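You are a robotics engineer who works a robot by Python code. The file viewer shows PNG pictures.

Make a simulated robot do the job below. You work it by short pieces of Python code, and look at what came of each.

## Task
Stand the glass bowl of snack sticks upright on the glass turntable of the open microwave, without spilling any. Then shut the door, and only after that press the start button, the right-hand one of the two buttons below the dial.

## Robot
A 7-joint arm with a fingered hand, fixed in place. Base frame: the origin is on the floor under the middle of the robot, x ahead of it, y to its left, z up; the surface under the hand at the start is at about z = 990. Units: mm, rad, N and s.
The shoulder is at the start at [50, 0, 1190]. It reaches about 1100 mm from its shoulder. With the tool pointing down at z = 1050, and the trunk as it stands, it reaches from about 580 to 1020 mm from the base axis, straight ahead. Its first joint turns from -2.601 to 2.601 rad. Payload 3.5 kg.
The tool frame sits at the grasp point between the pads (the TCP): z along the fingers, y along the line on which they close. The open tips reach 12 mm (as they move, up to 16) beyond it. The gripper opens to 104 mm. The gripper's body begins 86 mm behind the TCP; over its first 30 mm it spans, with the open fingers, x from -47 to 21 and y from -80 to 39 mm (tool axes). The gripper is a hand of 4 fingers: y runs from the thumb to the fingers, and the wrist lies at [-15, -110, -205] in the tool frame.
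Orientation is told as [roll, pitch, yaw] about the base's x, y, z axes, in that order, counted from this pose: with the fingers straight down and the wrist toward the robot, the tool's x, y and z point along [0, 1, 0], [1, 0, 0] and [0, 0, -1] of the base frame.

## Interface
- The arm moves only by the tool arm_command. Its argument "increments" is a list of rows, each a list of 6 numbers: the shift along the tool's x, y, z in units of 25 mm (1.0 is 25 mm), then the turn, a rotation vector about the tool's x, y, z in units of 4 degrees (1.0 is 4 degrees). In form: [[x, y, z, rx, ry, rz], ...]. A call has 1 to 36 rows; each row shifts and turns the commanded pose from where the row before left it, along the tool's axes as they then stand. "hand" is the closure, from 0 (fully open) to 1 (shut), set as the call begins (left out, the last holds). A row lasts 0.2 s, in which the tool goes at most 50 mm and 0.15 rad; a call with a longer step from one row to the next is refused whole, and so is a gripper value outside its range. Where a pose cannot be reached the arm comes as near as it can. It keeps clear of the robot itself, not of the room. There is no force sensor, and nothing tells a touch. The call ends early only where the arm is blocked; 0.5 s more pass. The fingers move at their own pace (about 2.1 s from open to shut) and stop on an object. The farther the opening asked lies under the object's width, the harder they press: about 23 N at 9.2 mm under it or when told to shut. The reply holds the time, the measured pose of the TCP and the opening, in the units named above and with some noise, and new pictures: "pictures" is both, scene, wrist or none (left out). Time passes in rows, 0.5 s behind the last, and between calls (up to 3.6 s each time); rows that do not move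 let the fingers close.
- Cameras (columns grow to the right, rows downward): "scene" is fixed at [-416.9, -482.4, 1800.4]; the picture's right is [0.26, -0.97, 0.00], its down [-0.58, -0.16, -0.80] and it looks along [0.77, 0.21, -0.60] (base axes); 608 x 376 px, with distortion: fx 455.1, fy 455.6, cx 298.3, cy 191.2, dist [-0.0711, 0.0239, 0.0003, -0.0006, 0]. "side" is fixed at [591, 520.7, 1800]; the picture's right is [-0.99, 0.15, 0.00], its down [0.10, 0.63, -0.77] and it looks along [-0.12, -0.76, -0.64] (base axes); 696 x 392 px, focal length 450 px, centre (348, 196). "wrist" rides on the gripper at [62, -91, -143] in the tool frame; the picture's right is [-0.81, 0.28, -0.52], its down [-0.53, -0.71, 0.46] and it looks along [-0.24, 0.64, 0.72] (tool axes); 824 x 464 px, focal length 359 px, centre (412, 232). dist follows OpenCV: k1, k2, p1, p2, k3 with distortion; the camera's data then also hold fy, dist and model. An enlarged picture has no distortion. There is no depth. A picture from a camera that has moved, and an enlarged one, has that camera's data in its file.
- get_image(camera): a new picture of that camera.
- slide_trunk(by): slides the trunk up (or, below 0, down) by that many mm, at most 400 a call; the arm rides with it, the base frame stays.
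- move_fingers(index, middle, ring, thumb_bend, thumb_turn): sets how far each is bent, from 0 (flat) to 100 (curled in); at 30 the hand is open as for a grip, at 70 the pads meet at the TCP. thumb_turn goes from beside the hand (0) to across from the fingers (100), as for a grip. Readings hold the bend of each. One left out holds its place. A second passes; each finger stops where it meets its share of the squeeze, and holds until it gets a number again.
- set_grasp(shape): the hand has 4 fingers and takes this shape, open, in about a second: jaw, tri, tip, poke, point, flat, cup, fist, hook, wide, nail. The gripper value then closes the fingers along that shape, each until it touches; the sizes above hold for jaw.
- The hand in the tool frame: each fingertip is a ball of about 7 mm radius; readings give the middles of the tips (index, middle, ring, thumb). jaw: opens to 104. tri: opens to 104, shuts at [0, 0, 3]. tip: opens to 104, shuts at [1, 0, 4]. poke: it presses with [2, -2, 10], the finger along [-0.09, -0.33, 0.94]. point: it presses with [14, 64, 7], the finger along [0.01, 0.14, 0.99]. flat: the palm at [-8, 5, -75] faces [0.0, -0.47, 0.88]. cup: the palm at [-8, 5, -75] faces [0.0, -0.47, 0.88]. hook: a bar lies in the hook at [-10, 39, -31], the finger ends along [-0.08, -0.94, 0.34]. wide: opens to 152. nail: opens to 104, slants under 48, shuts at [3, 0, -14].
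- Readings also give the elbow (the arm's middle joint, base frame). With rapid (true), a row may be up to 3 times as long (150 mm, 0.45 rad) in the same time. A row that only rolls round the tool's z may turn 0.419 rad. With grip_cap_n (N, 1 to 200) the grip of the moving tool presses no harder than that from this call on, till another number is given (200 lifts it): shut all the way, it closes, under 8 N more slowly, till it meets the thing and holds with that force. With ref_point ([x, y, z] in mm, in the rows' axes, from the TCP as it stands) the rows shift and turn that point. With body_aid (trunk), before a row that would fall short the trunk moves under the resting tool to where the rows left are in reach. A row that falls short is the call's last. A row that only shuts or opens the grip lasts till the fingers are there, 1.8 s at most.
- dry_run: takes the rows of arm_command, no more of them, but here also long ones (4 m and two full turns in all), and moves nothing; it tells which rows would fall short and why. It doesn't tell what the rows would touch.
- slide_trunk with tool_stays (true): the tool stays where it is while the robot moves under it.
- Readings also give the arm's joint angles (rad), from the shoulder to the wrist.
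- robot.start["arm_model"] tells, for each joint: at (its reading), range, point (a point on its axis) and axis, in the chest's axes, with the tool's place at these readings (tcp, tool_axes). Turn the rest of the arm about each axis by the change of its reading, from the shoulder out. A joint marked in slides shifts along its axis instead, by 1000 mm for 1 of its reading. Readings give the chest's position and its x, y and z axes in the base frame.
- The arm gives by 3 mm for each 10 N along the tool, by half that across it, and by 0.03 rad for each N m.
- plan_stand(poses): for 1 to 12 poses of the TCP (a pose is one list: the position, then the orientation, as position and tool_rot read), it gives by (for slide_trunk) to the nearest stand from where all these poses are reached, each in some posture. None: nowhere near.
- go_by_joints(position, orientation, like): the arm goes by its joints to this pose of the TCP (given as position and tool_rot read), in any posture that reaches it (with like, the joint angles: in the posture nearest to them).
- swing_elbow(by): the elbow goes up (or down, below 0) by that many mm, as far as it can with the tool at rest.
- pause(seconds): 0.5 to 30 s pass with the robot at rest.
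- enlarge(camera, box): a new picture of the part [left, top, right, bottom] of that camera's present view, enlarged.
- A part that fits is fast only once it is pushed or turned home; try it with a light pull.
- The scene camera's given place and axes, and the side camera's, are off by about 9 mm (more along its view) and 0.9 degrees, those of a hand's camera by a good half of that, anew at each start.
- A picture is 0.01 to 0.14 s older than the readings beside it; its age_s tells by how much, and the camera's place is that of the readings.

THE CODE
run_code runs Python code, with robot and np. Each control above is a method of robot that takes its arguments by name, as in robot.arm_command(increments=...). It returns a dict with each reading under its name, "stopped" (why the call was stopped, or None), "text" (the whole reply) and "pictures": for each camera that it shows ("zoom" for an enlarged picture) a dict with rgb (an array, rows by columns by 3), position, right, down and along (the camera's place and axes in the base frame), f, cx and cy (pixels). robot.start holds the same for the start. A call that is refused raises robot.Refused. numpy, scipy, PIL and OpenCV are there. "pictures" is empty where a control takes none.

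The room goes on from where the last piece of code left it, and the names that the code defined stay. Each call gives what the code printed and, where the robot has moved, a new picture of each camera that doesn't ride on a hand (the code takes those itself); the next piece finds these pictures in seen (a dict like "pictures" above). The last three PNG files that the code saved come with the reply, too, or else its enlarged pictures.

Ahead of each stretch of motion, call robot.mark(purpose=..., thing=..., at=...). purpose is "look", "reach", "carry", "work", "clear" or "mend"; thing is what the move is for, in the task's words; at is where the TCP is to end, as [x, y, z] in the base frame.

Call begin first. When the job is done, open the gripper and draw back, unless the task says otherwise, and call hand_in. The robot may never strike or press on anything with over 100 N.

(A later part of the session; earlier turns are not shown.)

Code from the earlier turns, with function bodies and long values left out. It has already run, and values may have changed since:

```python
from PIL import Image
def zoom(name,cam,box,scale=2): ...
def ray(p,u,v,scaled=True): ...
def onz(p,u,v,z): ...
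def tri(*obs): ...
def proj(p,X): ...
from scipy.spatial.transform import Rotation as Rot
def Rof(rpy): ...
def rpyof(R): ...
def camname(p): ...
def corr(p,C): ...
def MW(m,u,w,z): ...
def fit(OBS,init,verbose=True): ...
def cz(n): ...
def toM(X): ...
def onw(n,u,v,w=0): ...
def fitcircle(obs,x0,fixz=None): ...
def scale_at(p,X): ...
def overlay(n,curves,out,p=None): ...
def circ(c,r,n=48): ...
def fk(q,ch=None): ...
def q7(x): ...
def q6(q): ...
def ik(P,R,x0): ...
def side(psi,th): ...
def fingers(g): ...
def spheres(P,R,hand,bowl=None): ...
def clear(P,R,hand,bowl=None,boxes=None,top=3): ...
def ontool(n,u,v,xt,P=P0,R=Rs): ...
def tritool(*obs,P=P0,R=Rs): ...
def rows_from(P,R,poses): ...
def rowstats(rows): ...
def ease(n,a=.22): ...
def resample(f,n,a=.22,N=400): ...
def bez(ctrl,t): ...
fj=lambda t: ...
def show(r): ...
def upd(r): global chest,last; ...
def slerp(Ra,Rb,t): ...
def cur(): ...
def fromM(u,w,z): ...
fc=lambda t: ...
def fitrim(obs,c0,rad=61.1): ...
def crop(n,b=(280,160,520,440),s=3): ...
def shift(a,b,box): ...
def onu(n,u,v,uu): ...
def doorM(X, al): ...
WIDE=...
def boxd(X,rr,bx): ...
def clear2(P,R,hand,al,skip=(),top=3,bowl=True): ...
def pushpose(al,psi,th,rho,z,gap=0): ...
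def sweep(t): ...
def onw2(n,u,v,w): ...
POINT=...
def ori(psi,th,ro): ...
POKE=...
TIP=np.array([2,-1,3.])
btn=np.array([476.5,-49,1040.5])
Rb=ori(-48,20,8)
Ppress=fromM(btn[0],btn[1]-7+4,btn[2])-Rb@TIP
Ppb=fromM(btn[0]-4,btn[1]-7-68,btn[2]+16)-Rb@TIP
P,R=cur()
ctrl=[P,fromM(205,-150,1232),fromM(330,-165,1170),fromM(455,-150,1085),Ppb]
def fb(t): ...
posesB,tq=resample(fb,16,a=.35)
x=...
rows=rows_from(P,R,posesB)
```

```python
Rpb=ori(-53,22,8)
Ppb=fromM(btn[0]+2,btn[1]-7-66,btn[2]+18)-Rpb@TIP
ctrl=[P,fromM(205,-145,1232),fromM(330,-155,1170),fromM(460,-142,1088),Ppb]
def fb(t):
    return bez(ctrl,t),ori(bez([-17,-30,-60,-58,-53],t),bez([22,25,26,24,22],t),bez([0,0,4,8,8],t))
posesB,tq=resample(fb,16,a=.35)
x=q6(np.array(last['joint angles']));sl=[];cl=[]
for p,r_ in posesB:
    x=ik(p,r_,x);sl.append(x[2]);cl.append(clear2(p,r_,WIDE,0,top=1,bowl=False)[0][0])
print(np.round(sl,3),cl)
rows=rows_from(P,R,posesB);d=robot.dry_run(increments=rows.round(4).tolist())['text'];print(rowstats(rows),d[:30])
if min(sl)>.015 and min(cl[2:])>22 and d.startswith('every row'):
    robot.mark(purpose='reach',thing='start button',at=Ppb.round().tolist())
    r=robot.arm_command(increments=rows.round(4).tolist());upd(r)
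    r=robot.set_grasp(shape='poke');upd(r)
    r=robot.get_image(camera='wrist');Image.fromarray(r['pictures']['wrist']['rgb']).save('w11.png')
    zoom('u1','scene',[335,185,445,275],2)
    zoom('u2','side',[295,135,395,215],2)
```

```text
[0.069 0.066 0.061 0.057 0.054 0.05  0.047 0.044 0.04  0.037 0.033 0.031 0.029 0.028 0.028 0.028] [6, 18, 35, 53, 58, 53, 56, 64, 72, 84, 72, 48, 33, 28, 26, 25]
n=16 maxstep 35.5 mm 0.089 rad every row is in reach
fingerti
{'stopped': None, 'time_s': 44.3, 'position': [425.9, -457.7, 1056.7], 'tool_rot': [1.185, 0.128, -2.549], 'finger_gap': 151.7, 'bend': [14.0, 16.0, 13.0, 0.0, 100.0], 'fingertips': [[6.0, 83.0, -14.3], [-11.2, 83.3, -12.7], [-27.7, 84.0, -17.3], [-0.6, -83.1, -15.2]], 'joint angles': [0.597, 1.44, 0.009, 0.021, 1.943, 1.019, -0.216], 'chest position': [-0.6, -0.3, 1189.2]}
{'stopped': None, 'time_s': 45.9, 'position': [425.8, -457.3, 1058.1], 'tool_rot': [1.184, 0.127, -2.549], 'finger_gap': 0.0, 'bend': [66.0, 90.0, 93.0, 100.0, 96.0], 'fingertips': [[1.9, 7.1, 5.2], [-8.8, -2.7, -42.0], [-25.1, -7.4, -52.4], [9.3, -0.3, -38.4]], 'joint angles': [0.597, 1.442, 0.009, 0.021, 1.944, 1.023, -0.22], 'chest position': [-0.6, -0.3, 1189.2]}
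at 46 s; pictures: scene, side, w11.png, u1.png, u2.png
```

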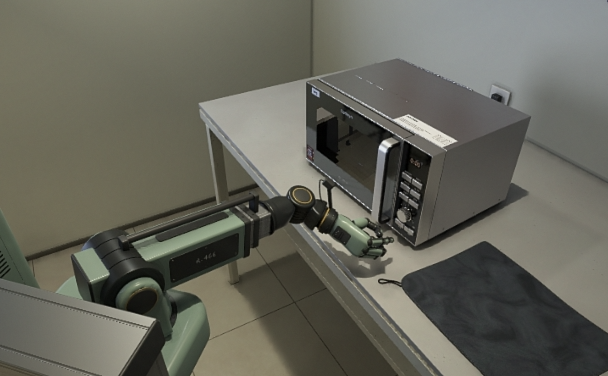

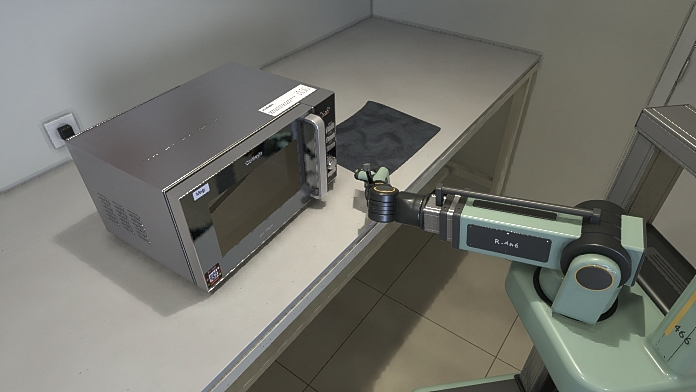

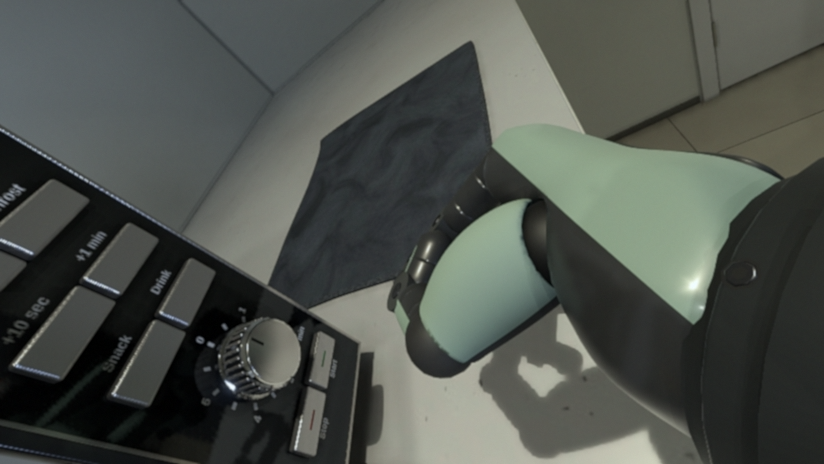

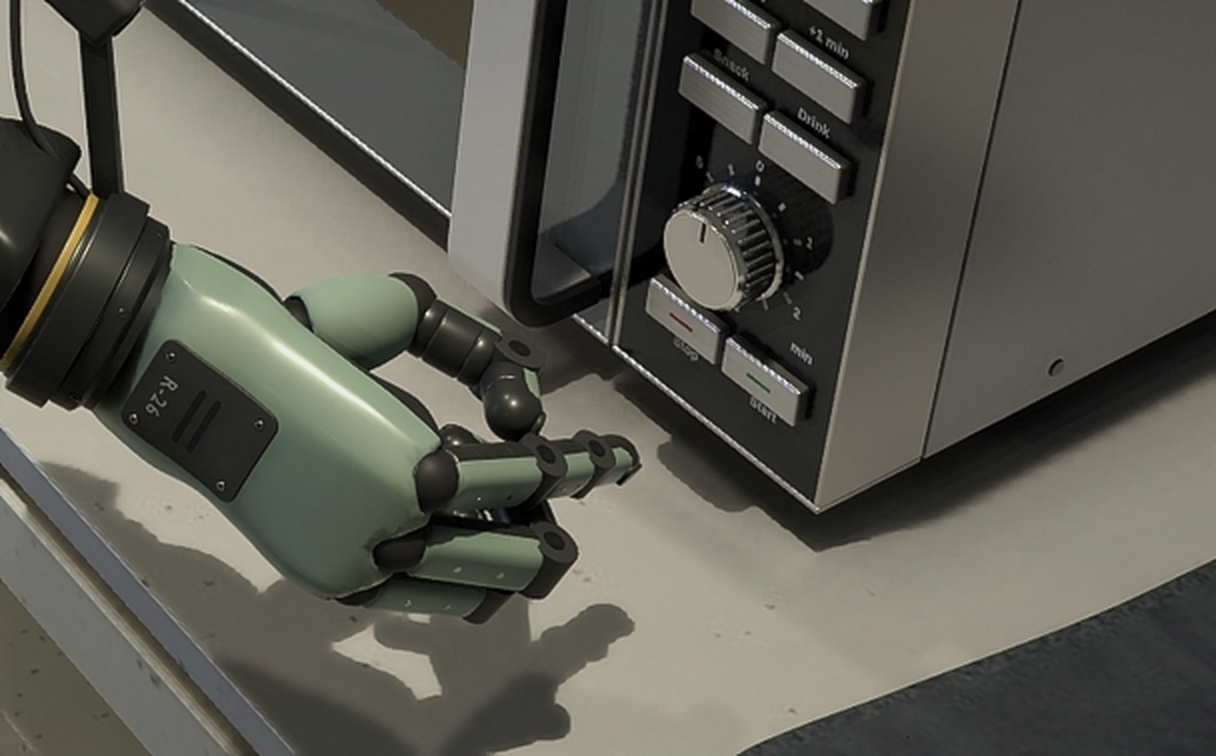

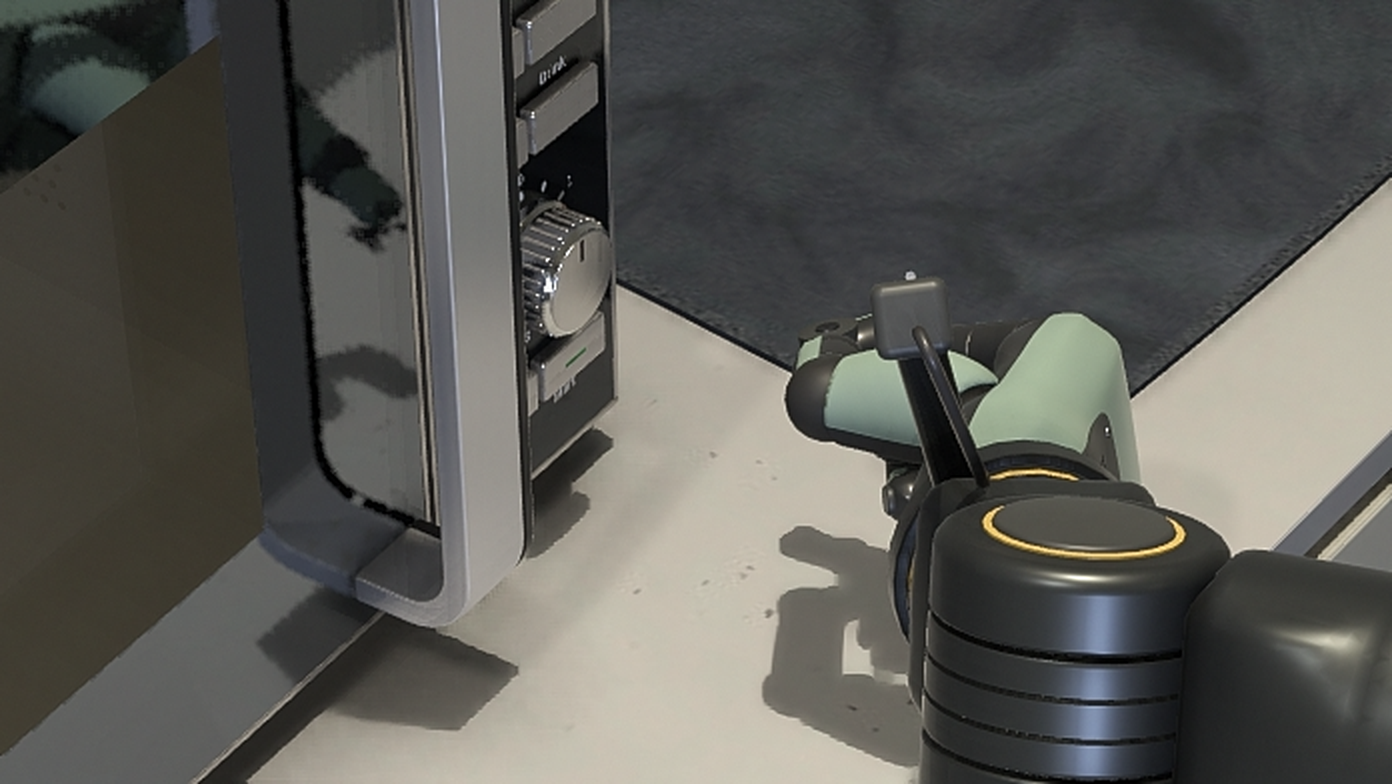

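```python
r=robot.get_image(camera='wrist');print({k:v for k,v in r.items() if k not in('pictures','text')})
P,R=cur()
pts=np.array([P+R@np.array(t) for t in last['fingertips']])
zoom('u3','scene',[360,215,420,265],2);zoom('u4','side',[335,150,385,190],2)
cv=[(pts,'cyan'),(np.array([P+R@np.array([2.6,.3,3.4])]),'red'),(np.array([fromM(*btn)]),'yellow')]
overlay('u3',cv,'u3.png');overlay('u4',cv,'u4.png')
print('thumb MCP',tritool(('u1',408,300),('u2',820,398),P=P,R=R))
print('thumb IP',[ontool('u1',518,349,xt,P,R) for xt in (12,17,22)],'index DIP',[ontool('u1',601,449,xt,P,R) for xt in (9,12)],'mid PIP',ontool('u1',557,540,-1,P,R))
```

```text
{'stopped': None, 'taken': ''}
thumb MCP (array([ 13.4, -40.4, -50.3]), [0.5, 0.5])
thumb IP [array([ 12. , -23.9, -18.3]), array([ 17. , -18.4, -24.5]), array([ 22. , -12.8, -30.6])] index DIP [array([ 9. , 12.5, -6.4]), array([ 12. ,  15.6, -10.1])] mid PIP [ -1.   39.6 -31.7]
at 46 s; pictures: u3.png, u4.png
```

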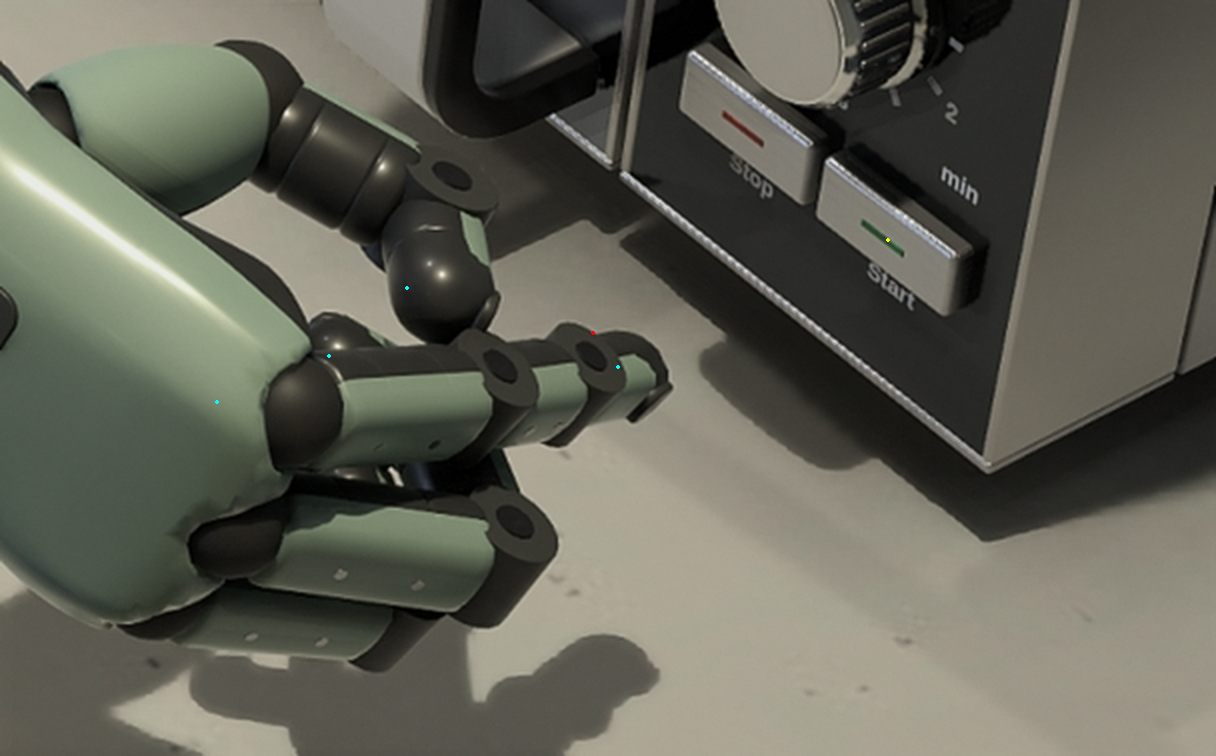

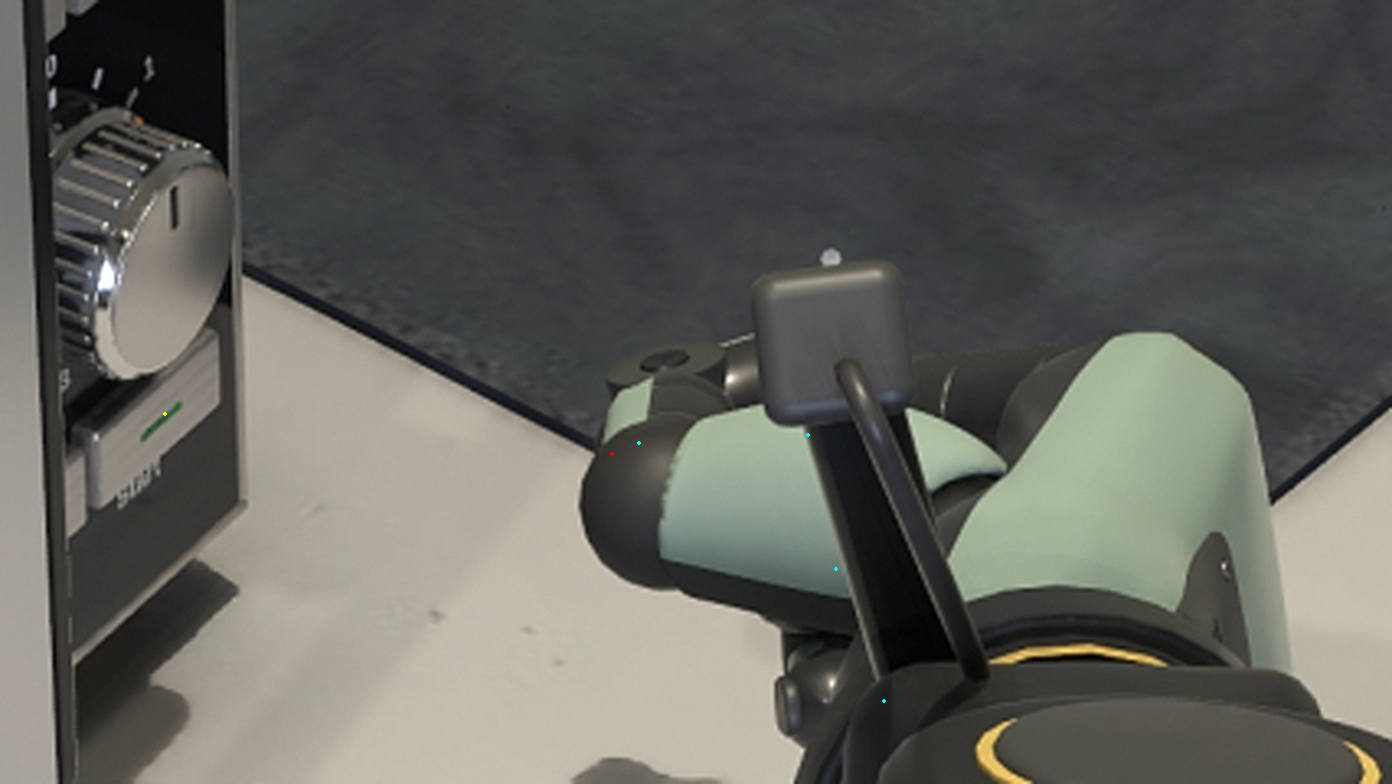

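```python
ip,e=tritool(('u3',452,175),('u4',665,360),P=P,R=R);print('thumb IP disc',ip,e)
POKE=[((1.9,7.1,5.2),7),((4,14,-10),9),((8,23,-33),10.5),((14,30,-80),12),((-11,35,-83),12),((-35,30,-85),12),
((-10,36,-32),12),((-31,26,-42),12),((-9,6,-28),10),((-27,0,-36),10),(tuple(ip-[4,0,0]),11),((9,0,-36),10),((12,-39,-50),13)]
TIP=np.array([1.9,7.1,5.2])
Rb=ori(-41,14,0)
Ppress=fromM(btn[0]+1,btn[1]-7+4,btn[2])-Rb@TIP
Pnear=fromM(btn[0]+1,btn[1]-7-30,btn[2])-Rb@TIP
def fp(t): return bez([P,Pnear,Pnear+(Ppress-Pnear)*.4,Ppress],t),slerp(R,Rb,1-(1-t)**2)
posesP,tq=resample(fp,10,a=.5)
x=q6(np.array(last['joint angles']))
for p,r_ in posesP:
    x=ik(p,r_,x);print(toM(p+r_@TIP).round(1),x.round(3),clear2(p,r_,POKE[1:],0,top=4,bowl=False))
rows=rows_from(P,R,posesP);print(rowstats(rows),robot.dry_run(increments=rows.round(4).tolist())['text'])
```

```text
thumb IP disc [ 22.5 -14.2 -28.6] [1.2, 1.2]
[ 487.9 -120.6 1056.3] [ 0.596  1.438  0.028  1.936  1.013 -0.215] [(37, 'table', 'f6'), (63, 'dial', 'f0'), (64, 'handle', 'f11'), (76, 'panel', 'f0')]
[ 486.8 -116.5 1054.4] [ 0.6    1.426  0.029  1.913  0.987 -0.2  ] [(35, 'table', 'f6'), (59, 'dial', 'f0'), (61, 'handle', 'f11'), (72, 'panel', 'f0')]
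[ 485.1 -110.2 1051.6] [ 0.605  1.408  0.03   1.875  0.945 -0.177] [(31, 'table', 'f6'), (53, 'dial', 'f0'), (56, 'handle', 'f11'), (66, 'panel', 'f0')]
[ 483.1 -102.2 1048.4] [ 0.614  1.385  0.033  1.824  0.894 -0.145] [(27, 'table', 'f6'), (46, 'dial', 'f0'), (51, 'handle', 'f11'), (58, 'panel', 'f0')]
[ 481.1  -93.1 1045.3] [ 0.626  1.362  0.036  1.761  0.838 -0.105] [(23, 'table', 'f6'), (39, 'dial', 'f0'), (45, 'handle', 'f11'), (49, 'panel', 'f0')]
[ 479.4  -83.5 1042.8] [ 0.639  1.342  0.041  1.694  0.783 -0.061] [(20, 'table', 'f6'), (32, 'dial', 'f0'), (39, 'handle', 'f11'), (39, 'panel', 'f0')]
[ 478.2  -73.7 1041.2] [ 0.652  1.326  0.046  1.631  0.737 -0.021] [(17, 'table', 'f6'), (25, 'dial', 'f9'), (29, 'panel', 'f0'), (32, 'handle', 'f11')]
[ 477.6  -63.6 1040.6] [0.663 1.319 0.054 1.588 0.705 0.006] [(16, 'table', 'f6'), (17, 'dial', 'f9'), (19, 'panel', 'f0'), (26, 'handle', 'f11')]
[ 477.5  -55.2 1040.5] [0.667 1.319 0.061 1.574 0.693 0.012] [(9, 'dial', 'f9'), (10, 'panel', 'f0'), (16, 'table', 'f6'), (20, 'handle', 'f11')]
[ 477.5  -52.  1040.5] [0.668 1.321 0.064 1.575 0.692 0.01 ] [(6, 'dial', 'f9'), (7, 'panel', 'f0'), (16, 'table', 'f6'), (18, 'handle', 'f11')]
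n=10 maxstep 9.9 mm 0.054 rad every row is in reach
fingertips at the last pose, as now bent (base frame): [[484.0, -503.0, 1041.0], [454.0, -464.0, 1041.0], [446.0, -451.0, 1028.0], [458.0, -472.0, 1059.0]]
at 46 s; pictures: scene, side
```

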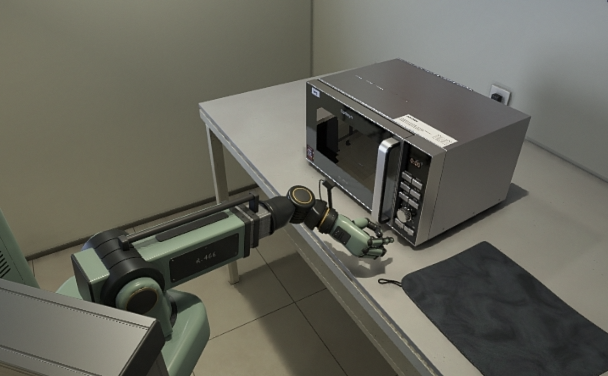

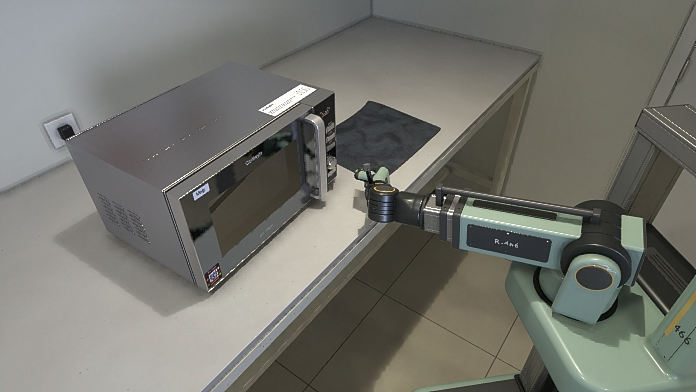

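```python
Rb=ori(-38,12,0)
Ppress=fromM(btn[0]+1,btn[1]-7+4,btn[2])-Rb@TIP
Pnear=fromM(btn[0]+1,btn[1]-7-30,btn[2])-Rb@TIP
posesP,tq=resample(fp,11,a=.5)
x=q6(np.array(last['joint angles']));sl=[]
for p,r_ in posesP:
    x=ik(p,r_,x);sl.append(x[2])
print(np.round(sl,3),clear2(p,r_,POKE[1:],0,top=4,bowl=False))
rows=rows_from(P,R,posesP);d=robot.dry_run(increments=rows.round(4).tolist())['text'];print(d[:30])
if min(sl)>.012 and d.startswith('every row'):
    robot.mark(purpose='work',thing='start button',at=Ppress.round().tolist())
    r=robot.arm_command(increments=rows.round(4).tolist(),pictures='wrist');upd(r)
    P,R=cur();print('tip in M',toM(P+R@np.array(last['fingertips'][0])).round(1))
    Image.fromarray(r['pictures']['wrist']['rgb']).save('w12.png')
    zoom('v1','scene',[375,195,435,250],2);zoom('v2','scene',[290,60,490,260],2)
```

```text
[0.028 0.028 0.028 0.029 0.031 0.033 0.037 0.042 0.049 0.056 0.059] [(7, 'panel', 'f0'), (8, 'dial', 'f9'), (14, 'table', 'f6'), (23, 'handle', 'f11')]
every row is in reach
fingerti
{'stopped': None, 'time_s': 48.7, 'position': [482.7, -496.0, 1040.2], 'tool_rot': [1.365, 0.005, -2.238], 'finger_gap': 0.0, 'bend': [71.0, 93.0, 95.0, 100.0, 100.0], 'fingertips': [[2.4, -1.3, 2.5], [-10.2, -3.8, -47.3], [-24.9, -7.1, -54.5], [5.6, -3.9, -39.9]], 'joint angles': [0.691, 1.302, 0.024, 0.035, 1.48, 0.625, 0.108], 'chest position': [-1.5, -0.1, 1188.9]}
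tip in M [ 469.8  -54.5 1042. ]
at 50 s; pictures: scene, side, w12.png, v1.png, v2.png
```

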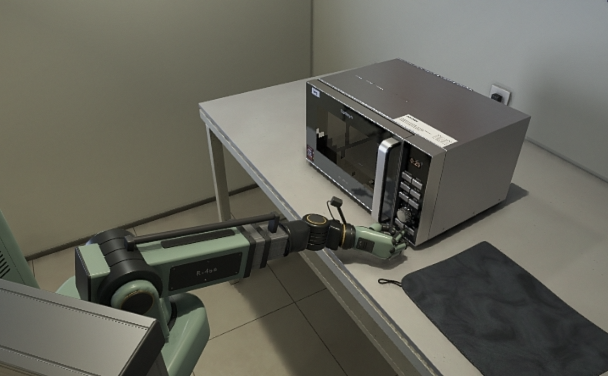

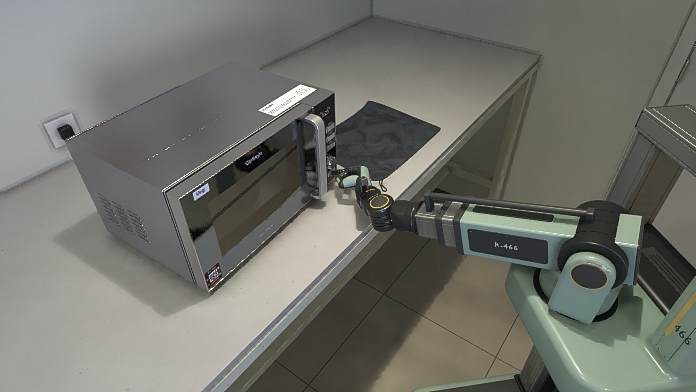

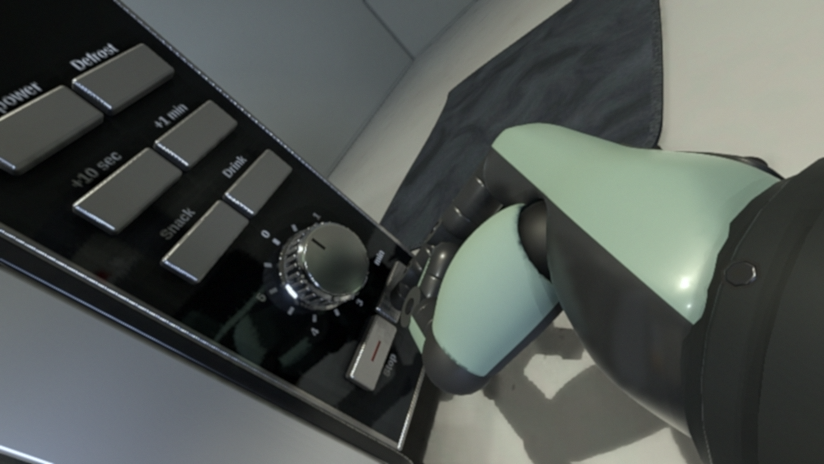

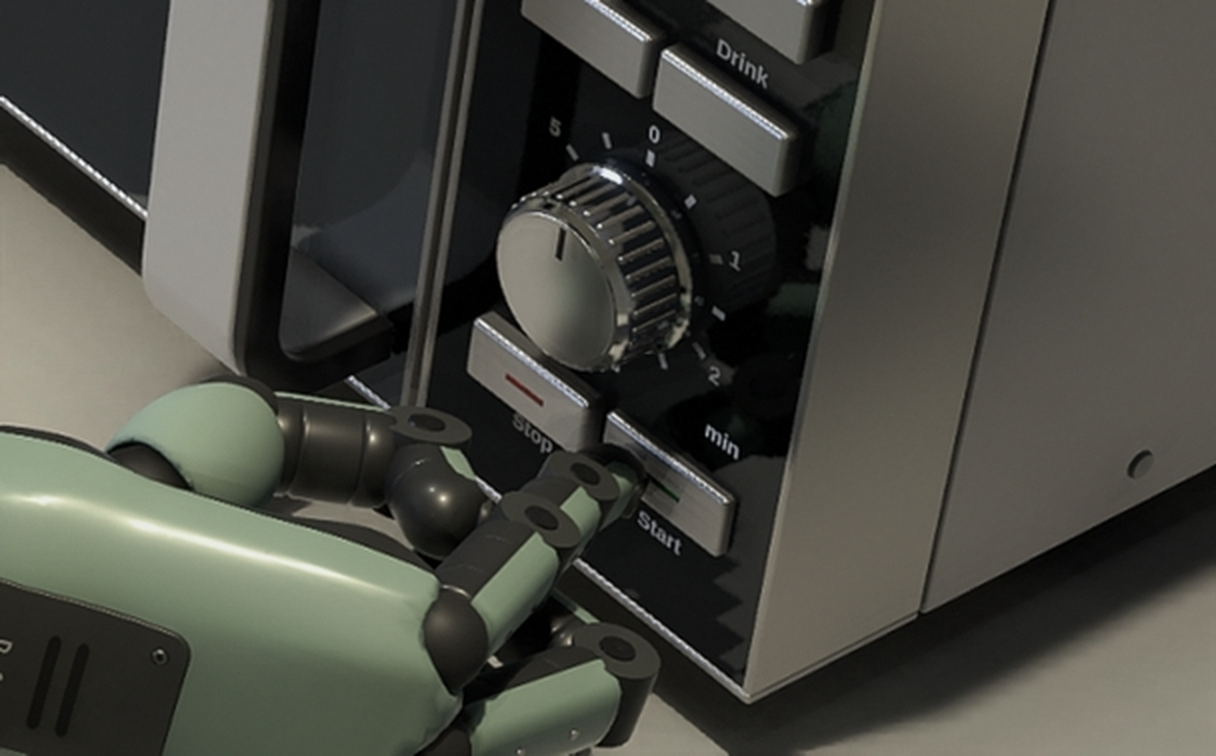

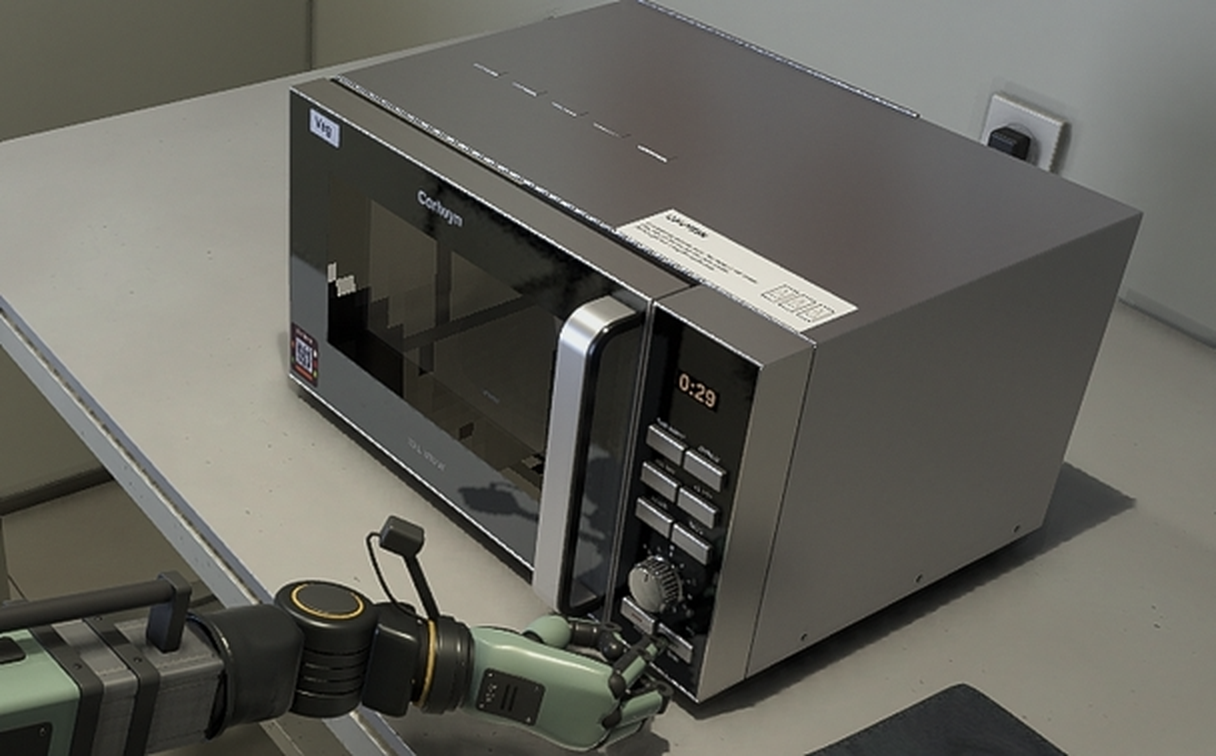

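```python
P,R=cur();u0,w0,z0=toM(P)
Pend=fromM(545,-165,1120)
ctrl=[P,fromM(u0,w0-55,z0+2),fromM(u0+25,-135,1075),Pend]
def fe(t): return bez(ctrl,t),ori(bez([-38,-42,-64,-72],t),bez([12,14,22,25],t),0)
posesE,tq=resample(fe,10,a=.4)
x=q6(np.array(last['joint angles']));sl=[]
for p,r_ in posesE:
    x=ik(p,r_,x);sl.append(x[2]);print(toM(p).round(),x.round(3),clear2(p,r_,POKE[1:],0,top=3,bowl=False))
print('open',clear2(p,r_,fingers(104),0,top=3,bowl=False))
rows=rows_from(P,R,posesE);d=robot.dry_run(increments=rows.round(4).tolist())['text'];print(rowstats(rows),d[:30])
if min(sl)>.01 and d.startswith('every row'):
    robot.mark(purpose='clear',thing='start button',at=Pend.round().tolist())
    r=robot.arm_command(increments=rows.round(4).tolist());upd(r)
    r=robot.set_grasp(shape='jaw');upd(r)
    zoom('x1','scene',[290,60,490,260],2);zoom('x2','side',[150,70,400,300],2)
```

```text
[ 471.  -64. 1041.] [0.688 1.304 0.054 1.495 0.634 0.09 ] [(13, 'dial', 'f9'), (13, 'panel', 'f0'), (15, 'table', 'f6')]
[ 473.  -79. 1043.] [0.671 1.31  0.043 1.542 0.685 0.049] [(18, 'table', 'f6'), (25, 'dial', 'f0'), (29, 'panel', 'f0')]
[ 477.  -97. 1049.] [ 0.646  1.331  0.033  1.621  0.777 -0.022] [(25, 'table', 'f6'), (37, 'dial', 'f0'), (47, 'panel', 'f0')]
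[ 484. -112. 1057.] [ 0.623  1.365  0.028  1.705  0.893 -0.1  ] [(36, 'table', 'f6'), (51, 'dial', 'f0'), (59, 'handle', 'f11')]
[ 493. -125. 1068.] [ 0.607  1.406  0.028  1.775  1.008 -0.169] [(48, 'table', 'f6'), (65, 'dial', 'f9'), (69, 'handle', 'f11')]
[ 504. -136. 1080.] [ 0.602  1.451  0.031  1.831  1.116 -0.229] [(61, 'table', 'f6'), (74, 'dial', 'f9'), (78, 'handle', 'f11')]
[ 517. -146. 1093.] [ 0.607  1.498  0.034  1.875  1.212 -0.283] [(77, 'table', 'f6'), (84, 'dial', 'f9'), (89, 'handle', 'f11')]
[ 531. -156. 1106.] [ 0.621  1.54   0.037  1.906  1.28  -0.328] [(91, 'table', 'f6'), (96, 'dial', 'f9'), (100, 'handle', 'f11')]
[ 541. -163. 1116.] [ 0.636  1.569  0.038  1.923  1.316 -0.36 ] [(102, 'table', 'f6'), (105, 'dial', 'f11'), (110, 'handle', 'f11')]
[ 545. -165. 1120.] [ 0.643  1.579  0.038  1.928  1.326 -0.372] [(106, 'table', 'f6'), (108, 'dial', 'f11'), (113, 'handle', 'h6')]
open [(60, 'dial', 'f9'), (74, 'panel', 'f9'), (92, 'handle', 'f9')]
n=10 maxstep 21.7 mm 0.099 rad every row is in reach
fingerti
{'stopped': None, 'time_s': 56.6, 'position': [354.9, -476.5, 1118.0], 'tool_rot': [1.132, -0.004, -2.826], 'finger_gap': 0.0, 'bend': [71.0, 93.0, 95.0, 100.0, 100.0], 'fingertips': [[1.7, -1.9, 3.2], [-10.2, -3.8, -47.3], [-24.9, -7.1, -54.5], [5.7, -2.6, -40.9]], 'joint angles': [0.637, 1.576, 0.014, 0.024, 1.923, 1.33, -0.372], 'chest position': [-1.1, -0.2, 1188.9]}
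{'stopped': None, 'time_s': 57.5, 'position': [355.0, -476.4, 1117.9], 'tool_rot': [1.132, -0.004, -2.826], 'finger_gap': 93.3, 'bend': [33.0, 33.0, 36.0, 35.0, 98.0], 'fingertips': [[4.9, 54.9, 4.1], [-10.8, 54.7, 4.5], [-27.0, 50.5, 2.5], [0.0, -54.8, 3.5]], 'joint angles': [0.637, 1.574, 0.014, 0.024, 1.923, 1.33, -0.372], 'chest position': [-1.2, -0.2, 1188.9]}
at 58 s; pictures: scene, side, x1.png, x2.png
```

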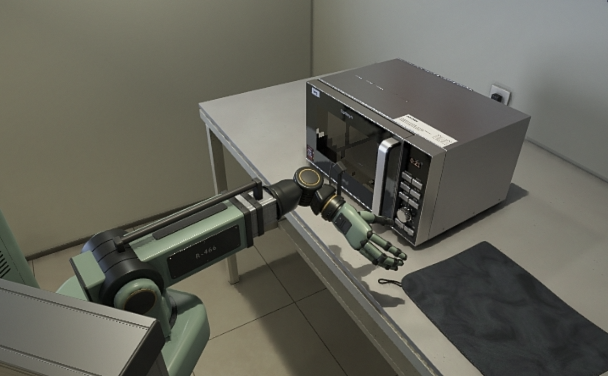

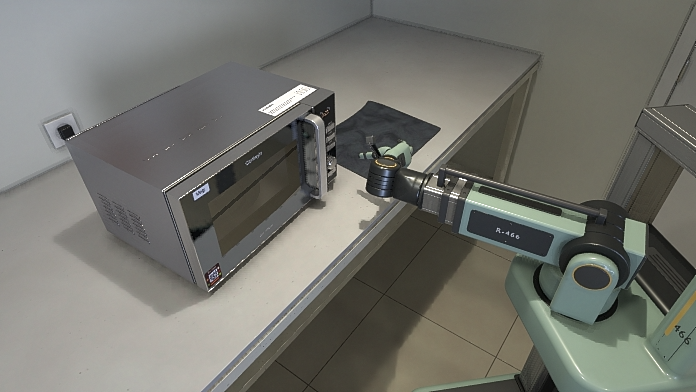

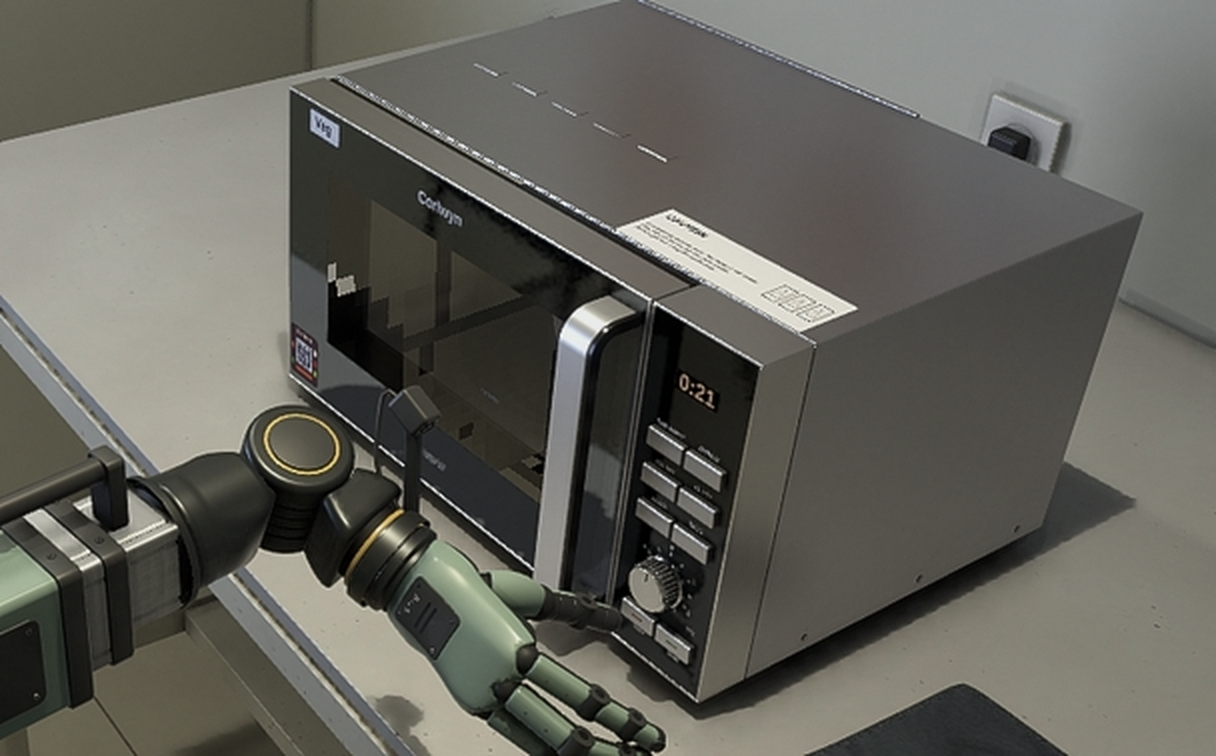

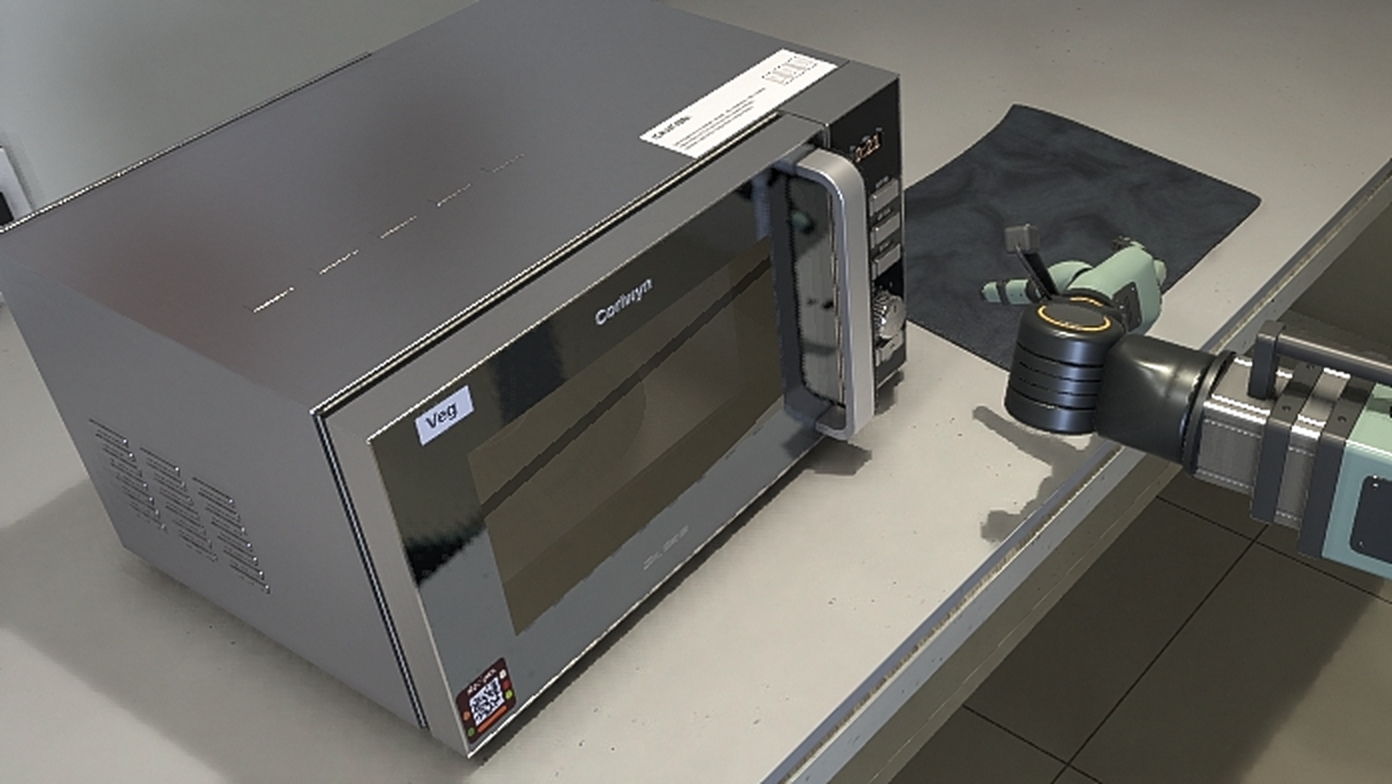

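Request:
hand_in()

```text
Handed in.
```

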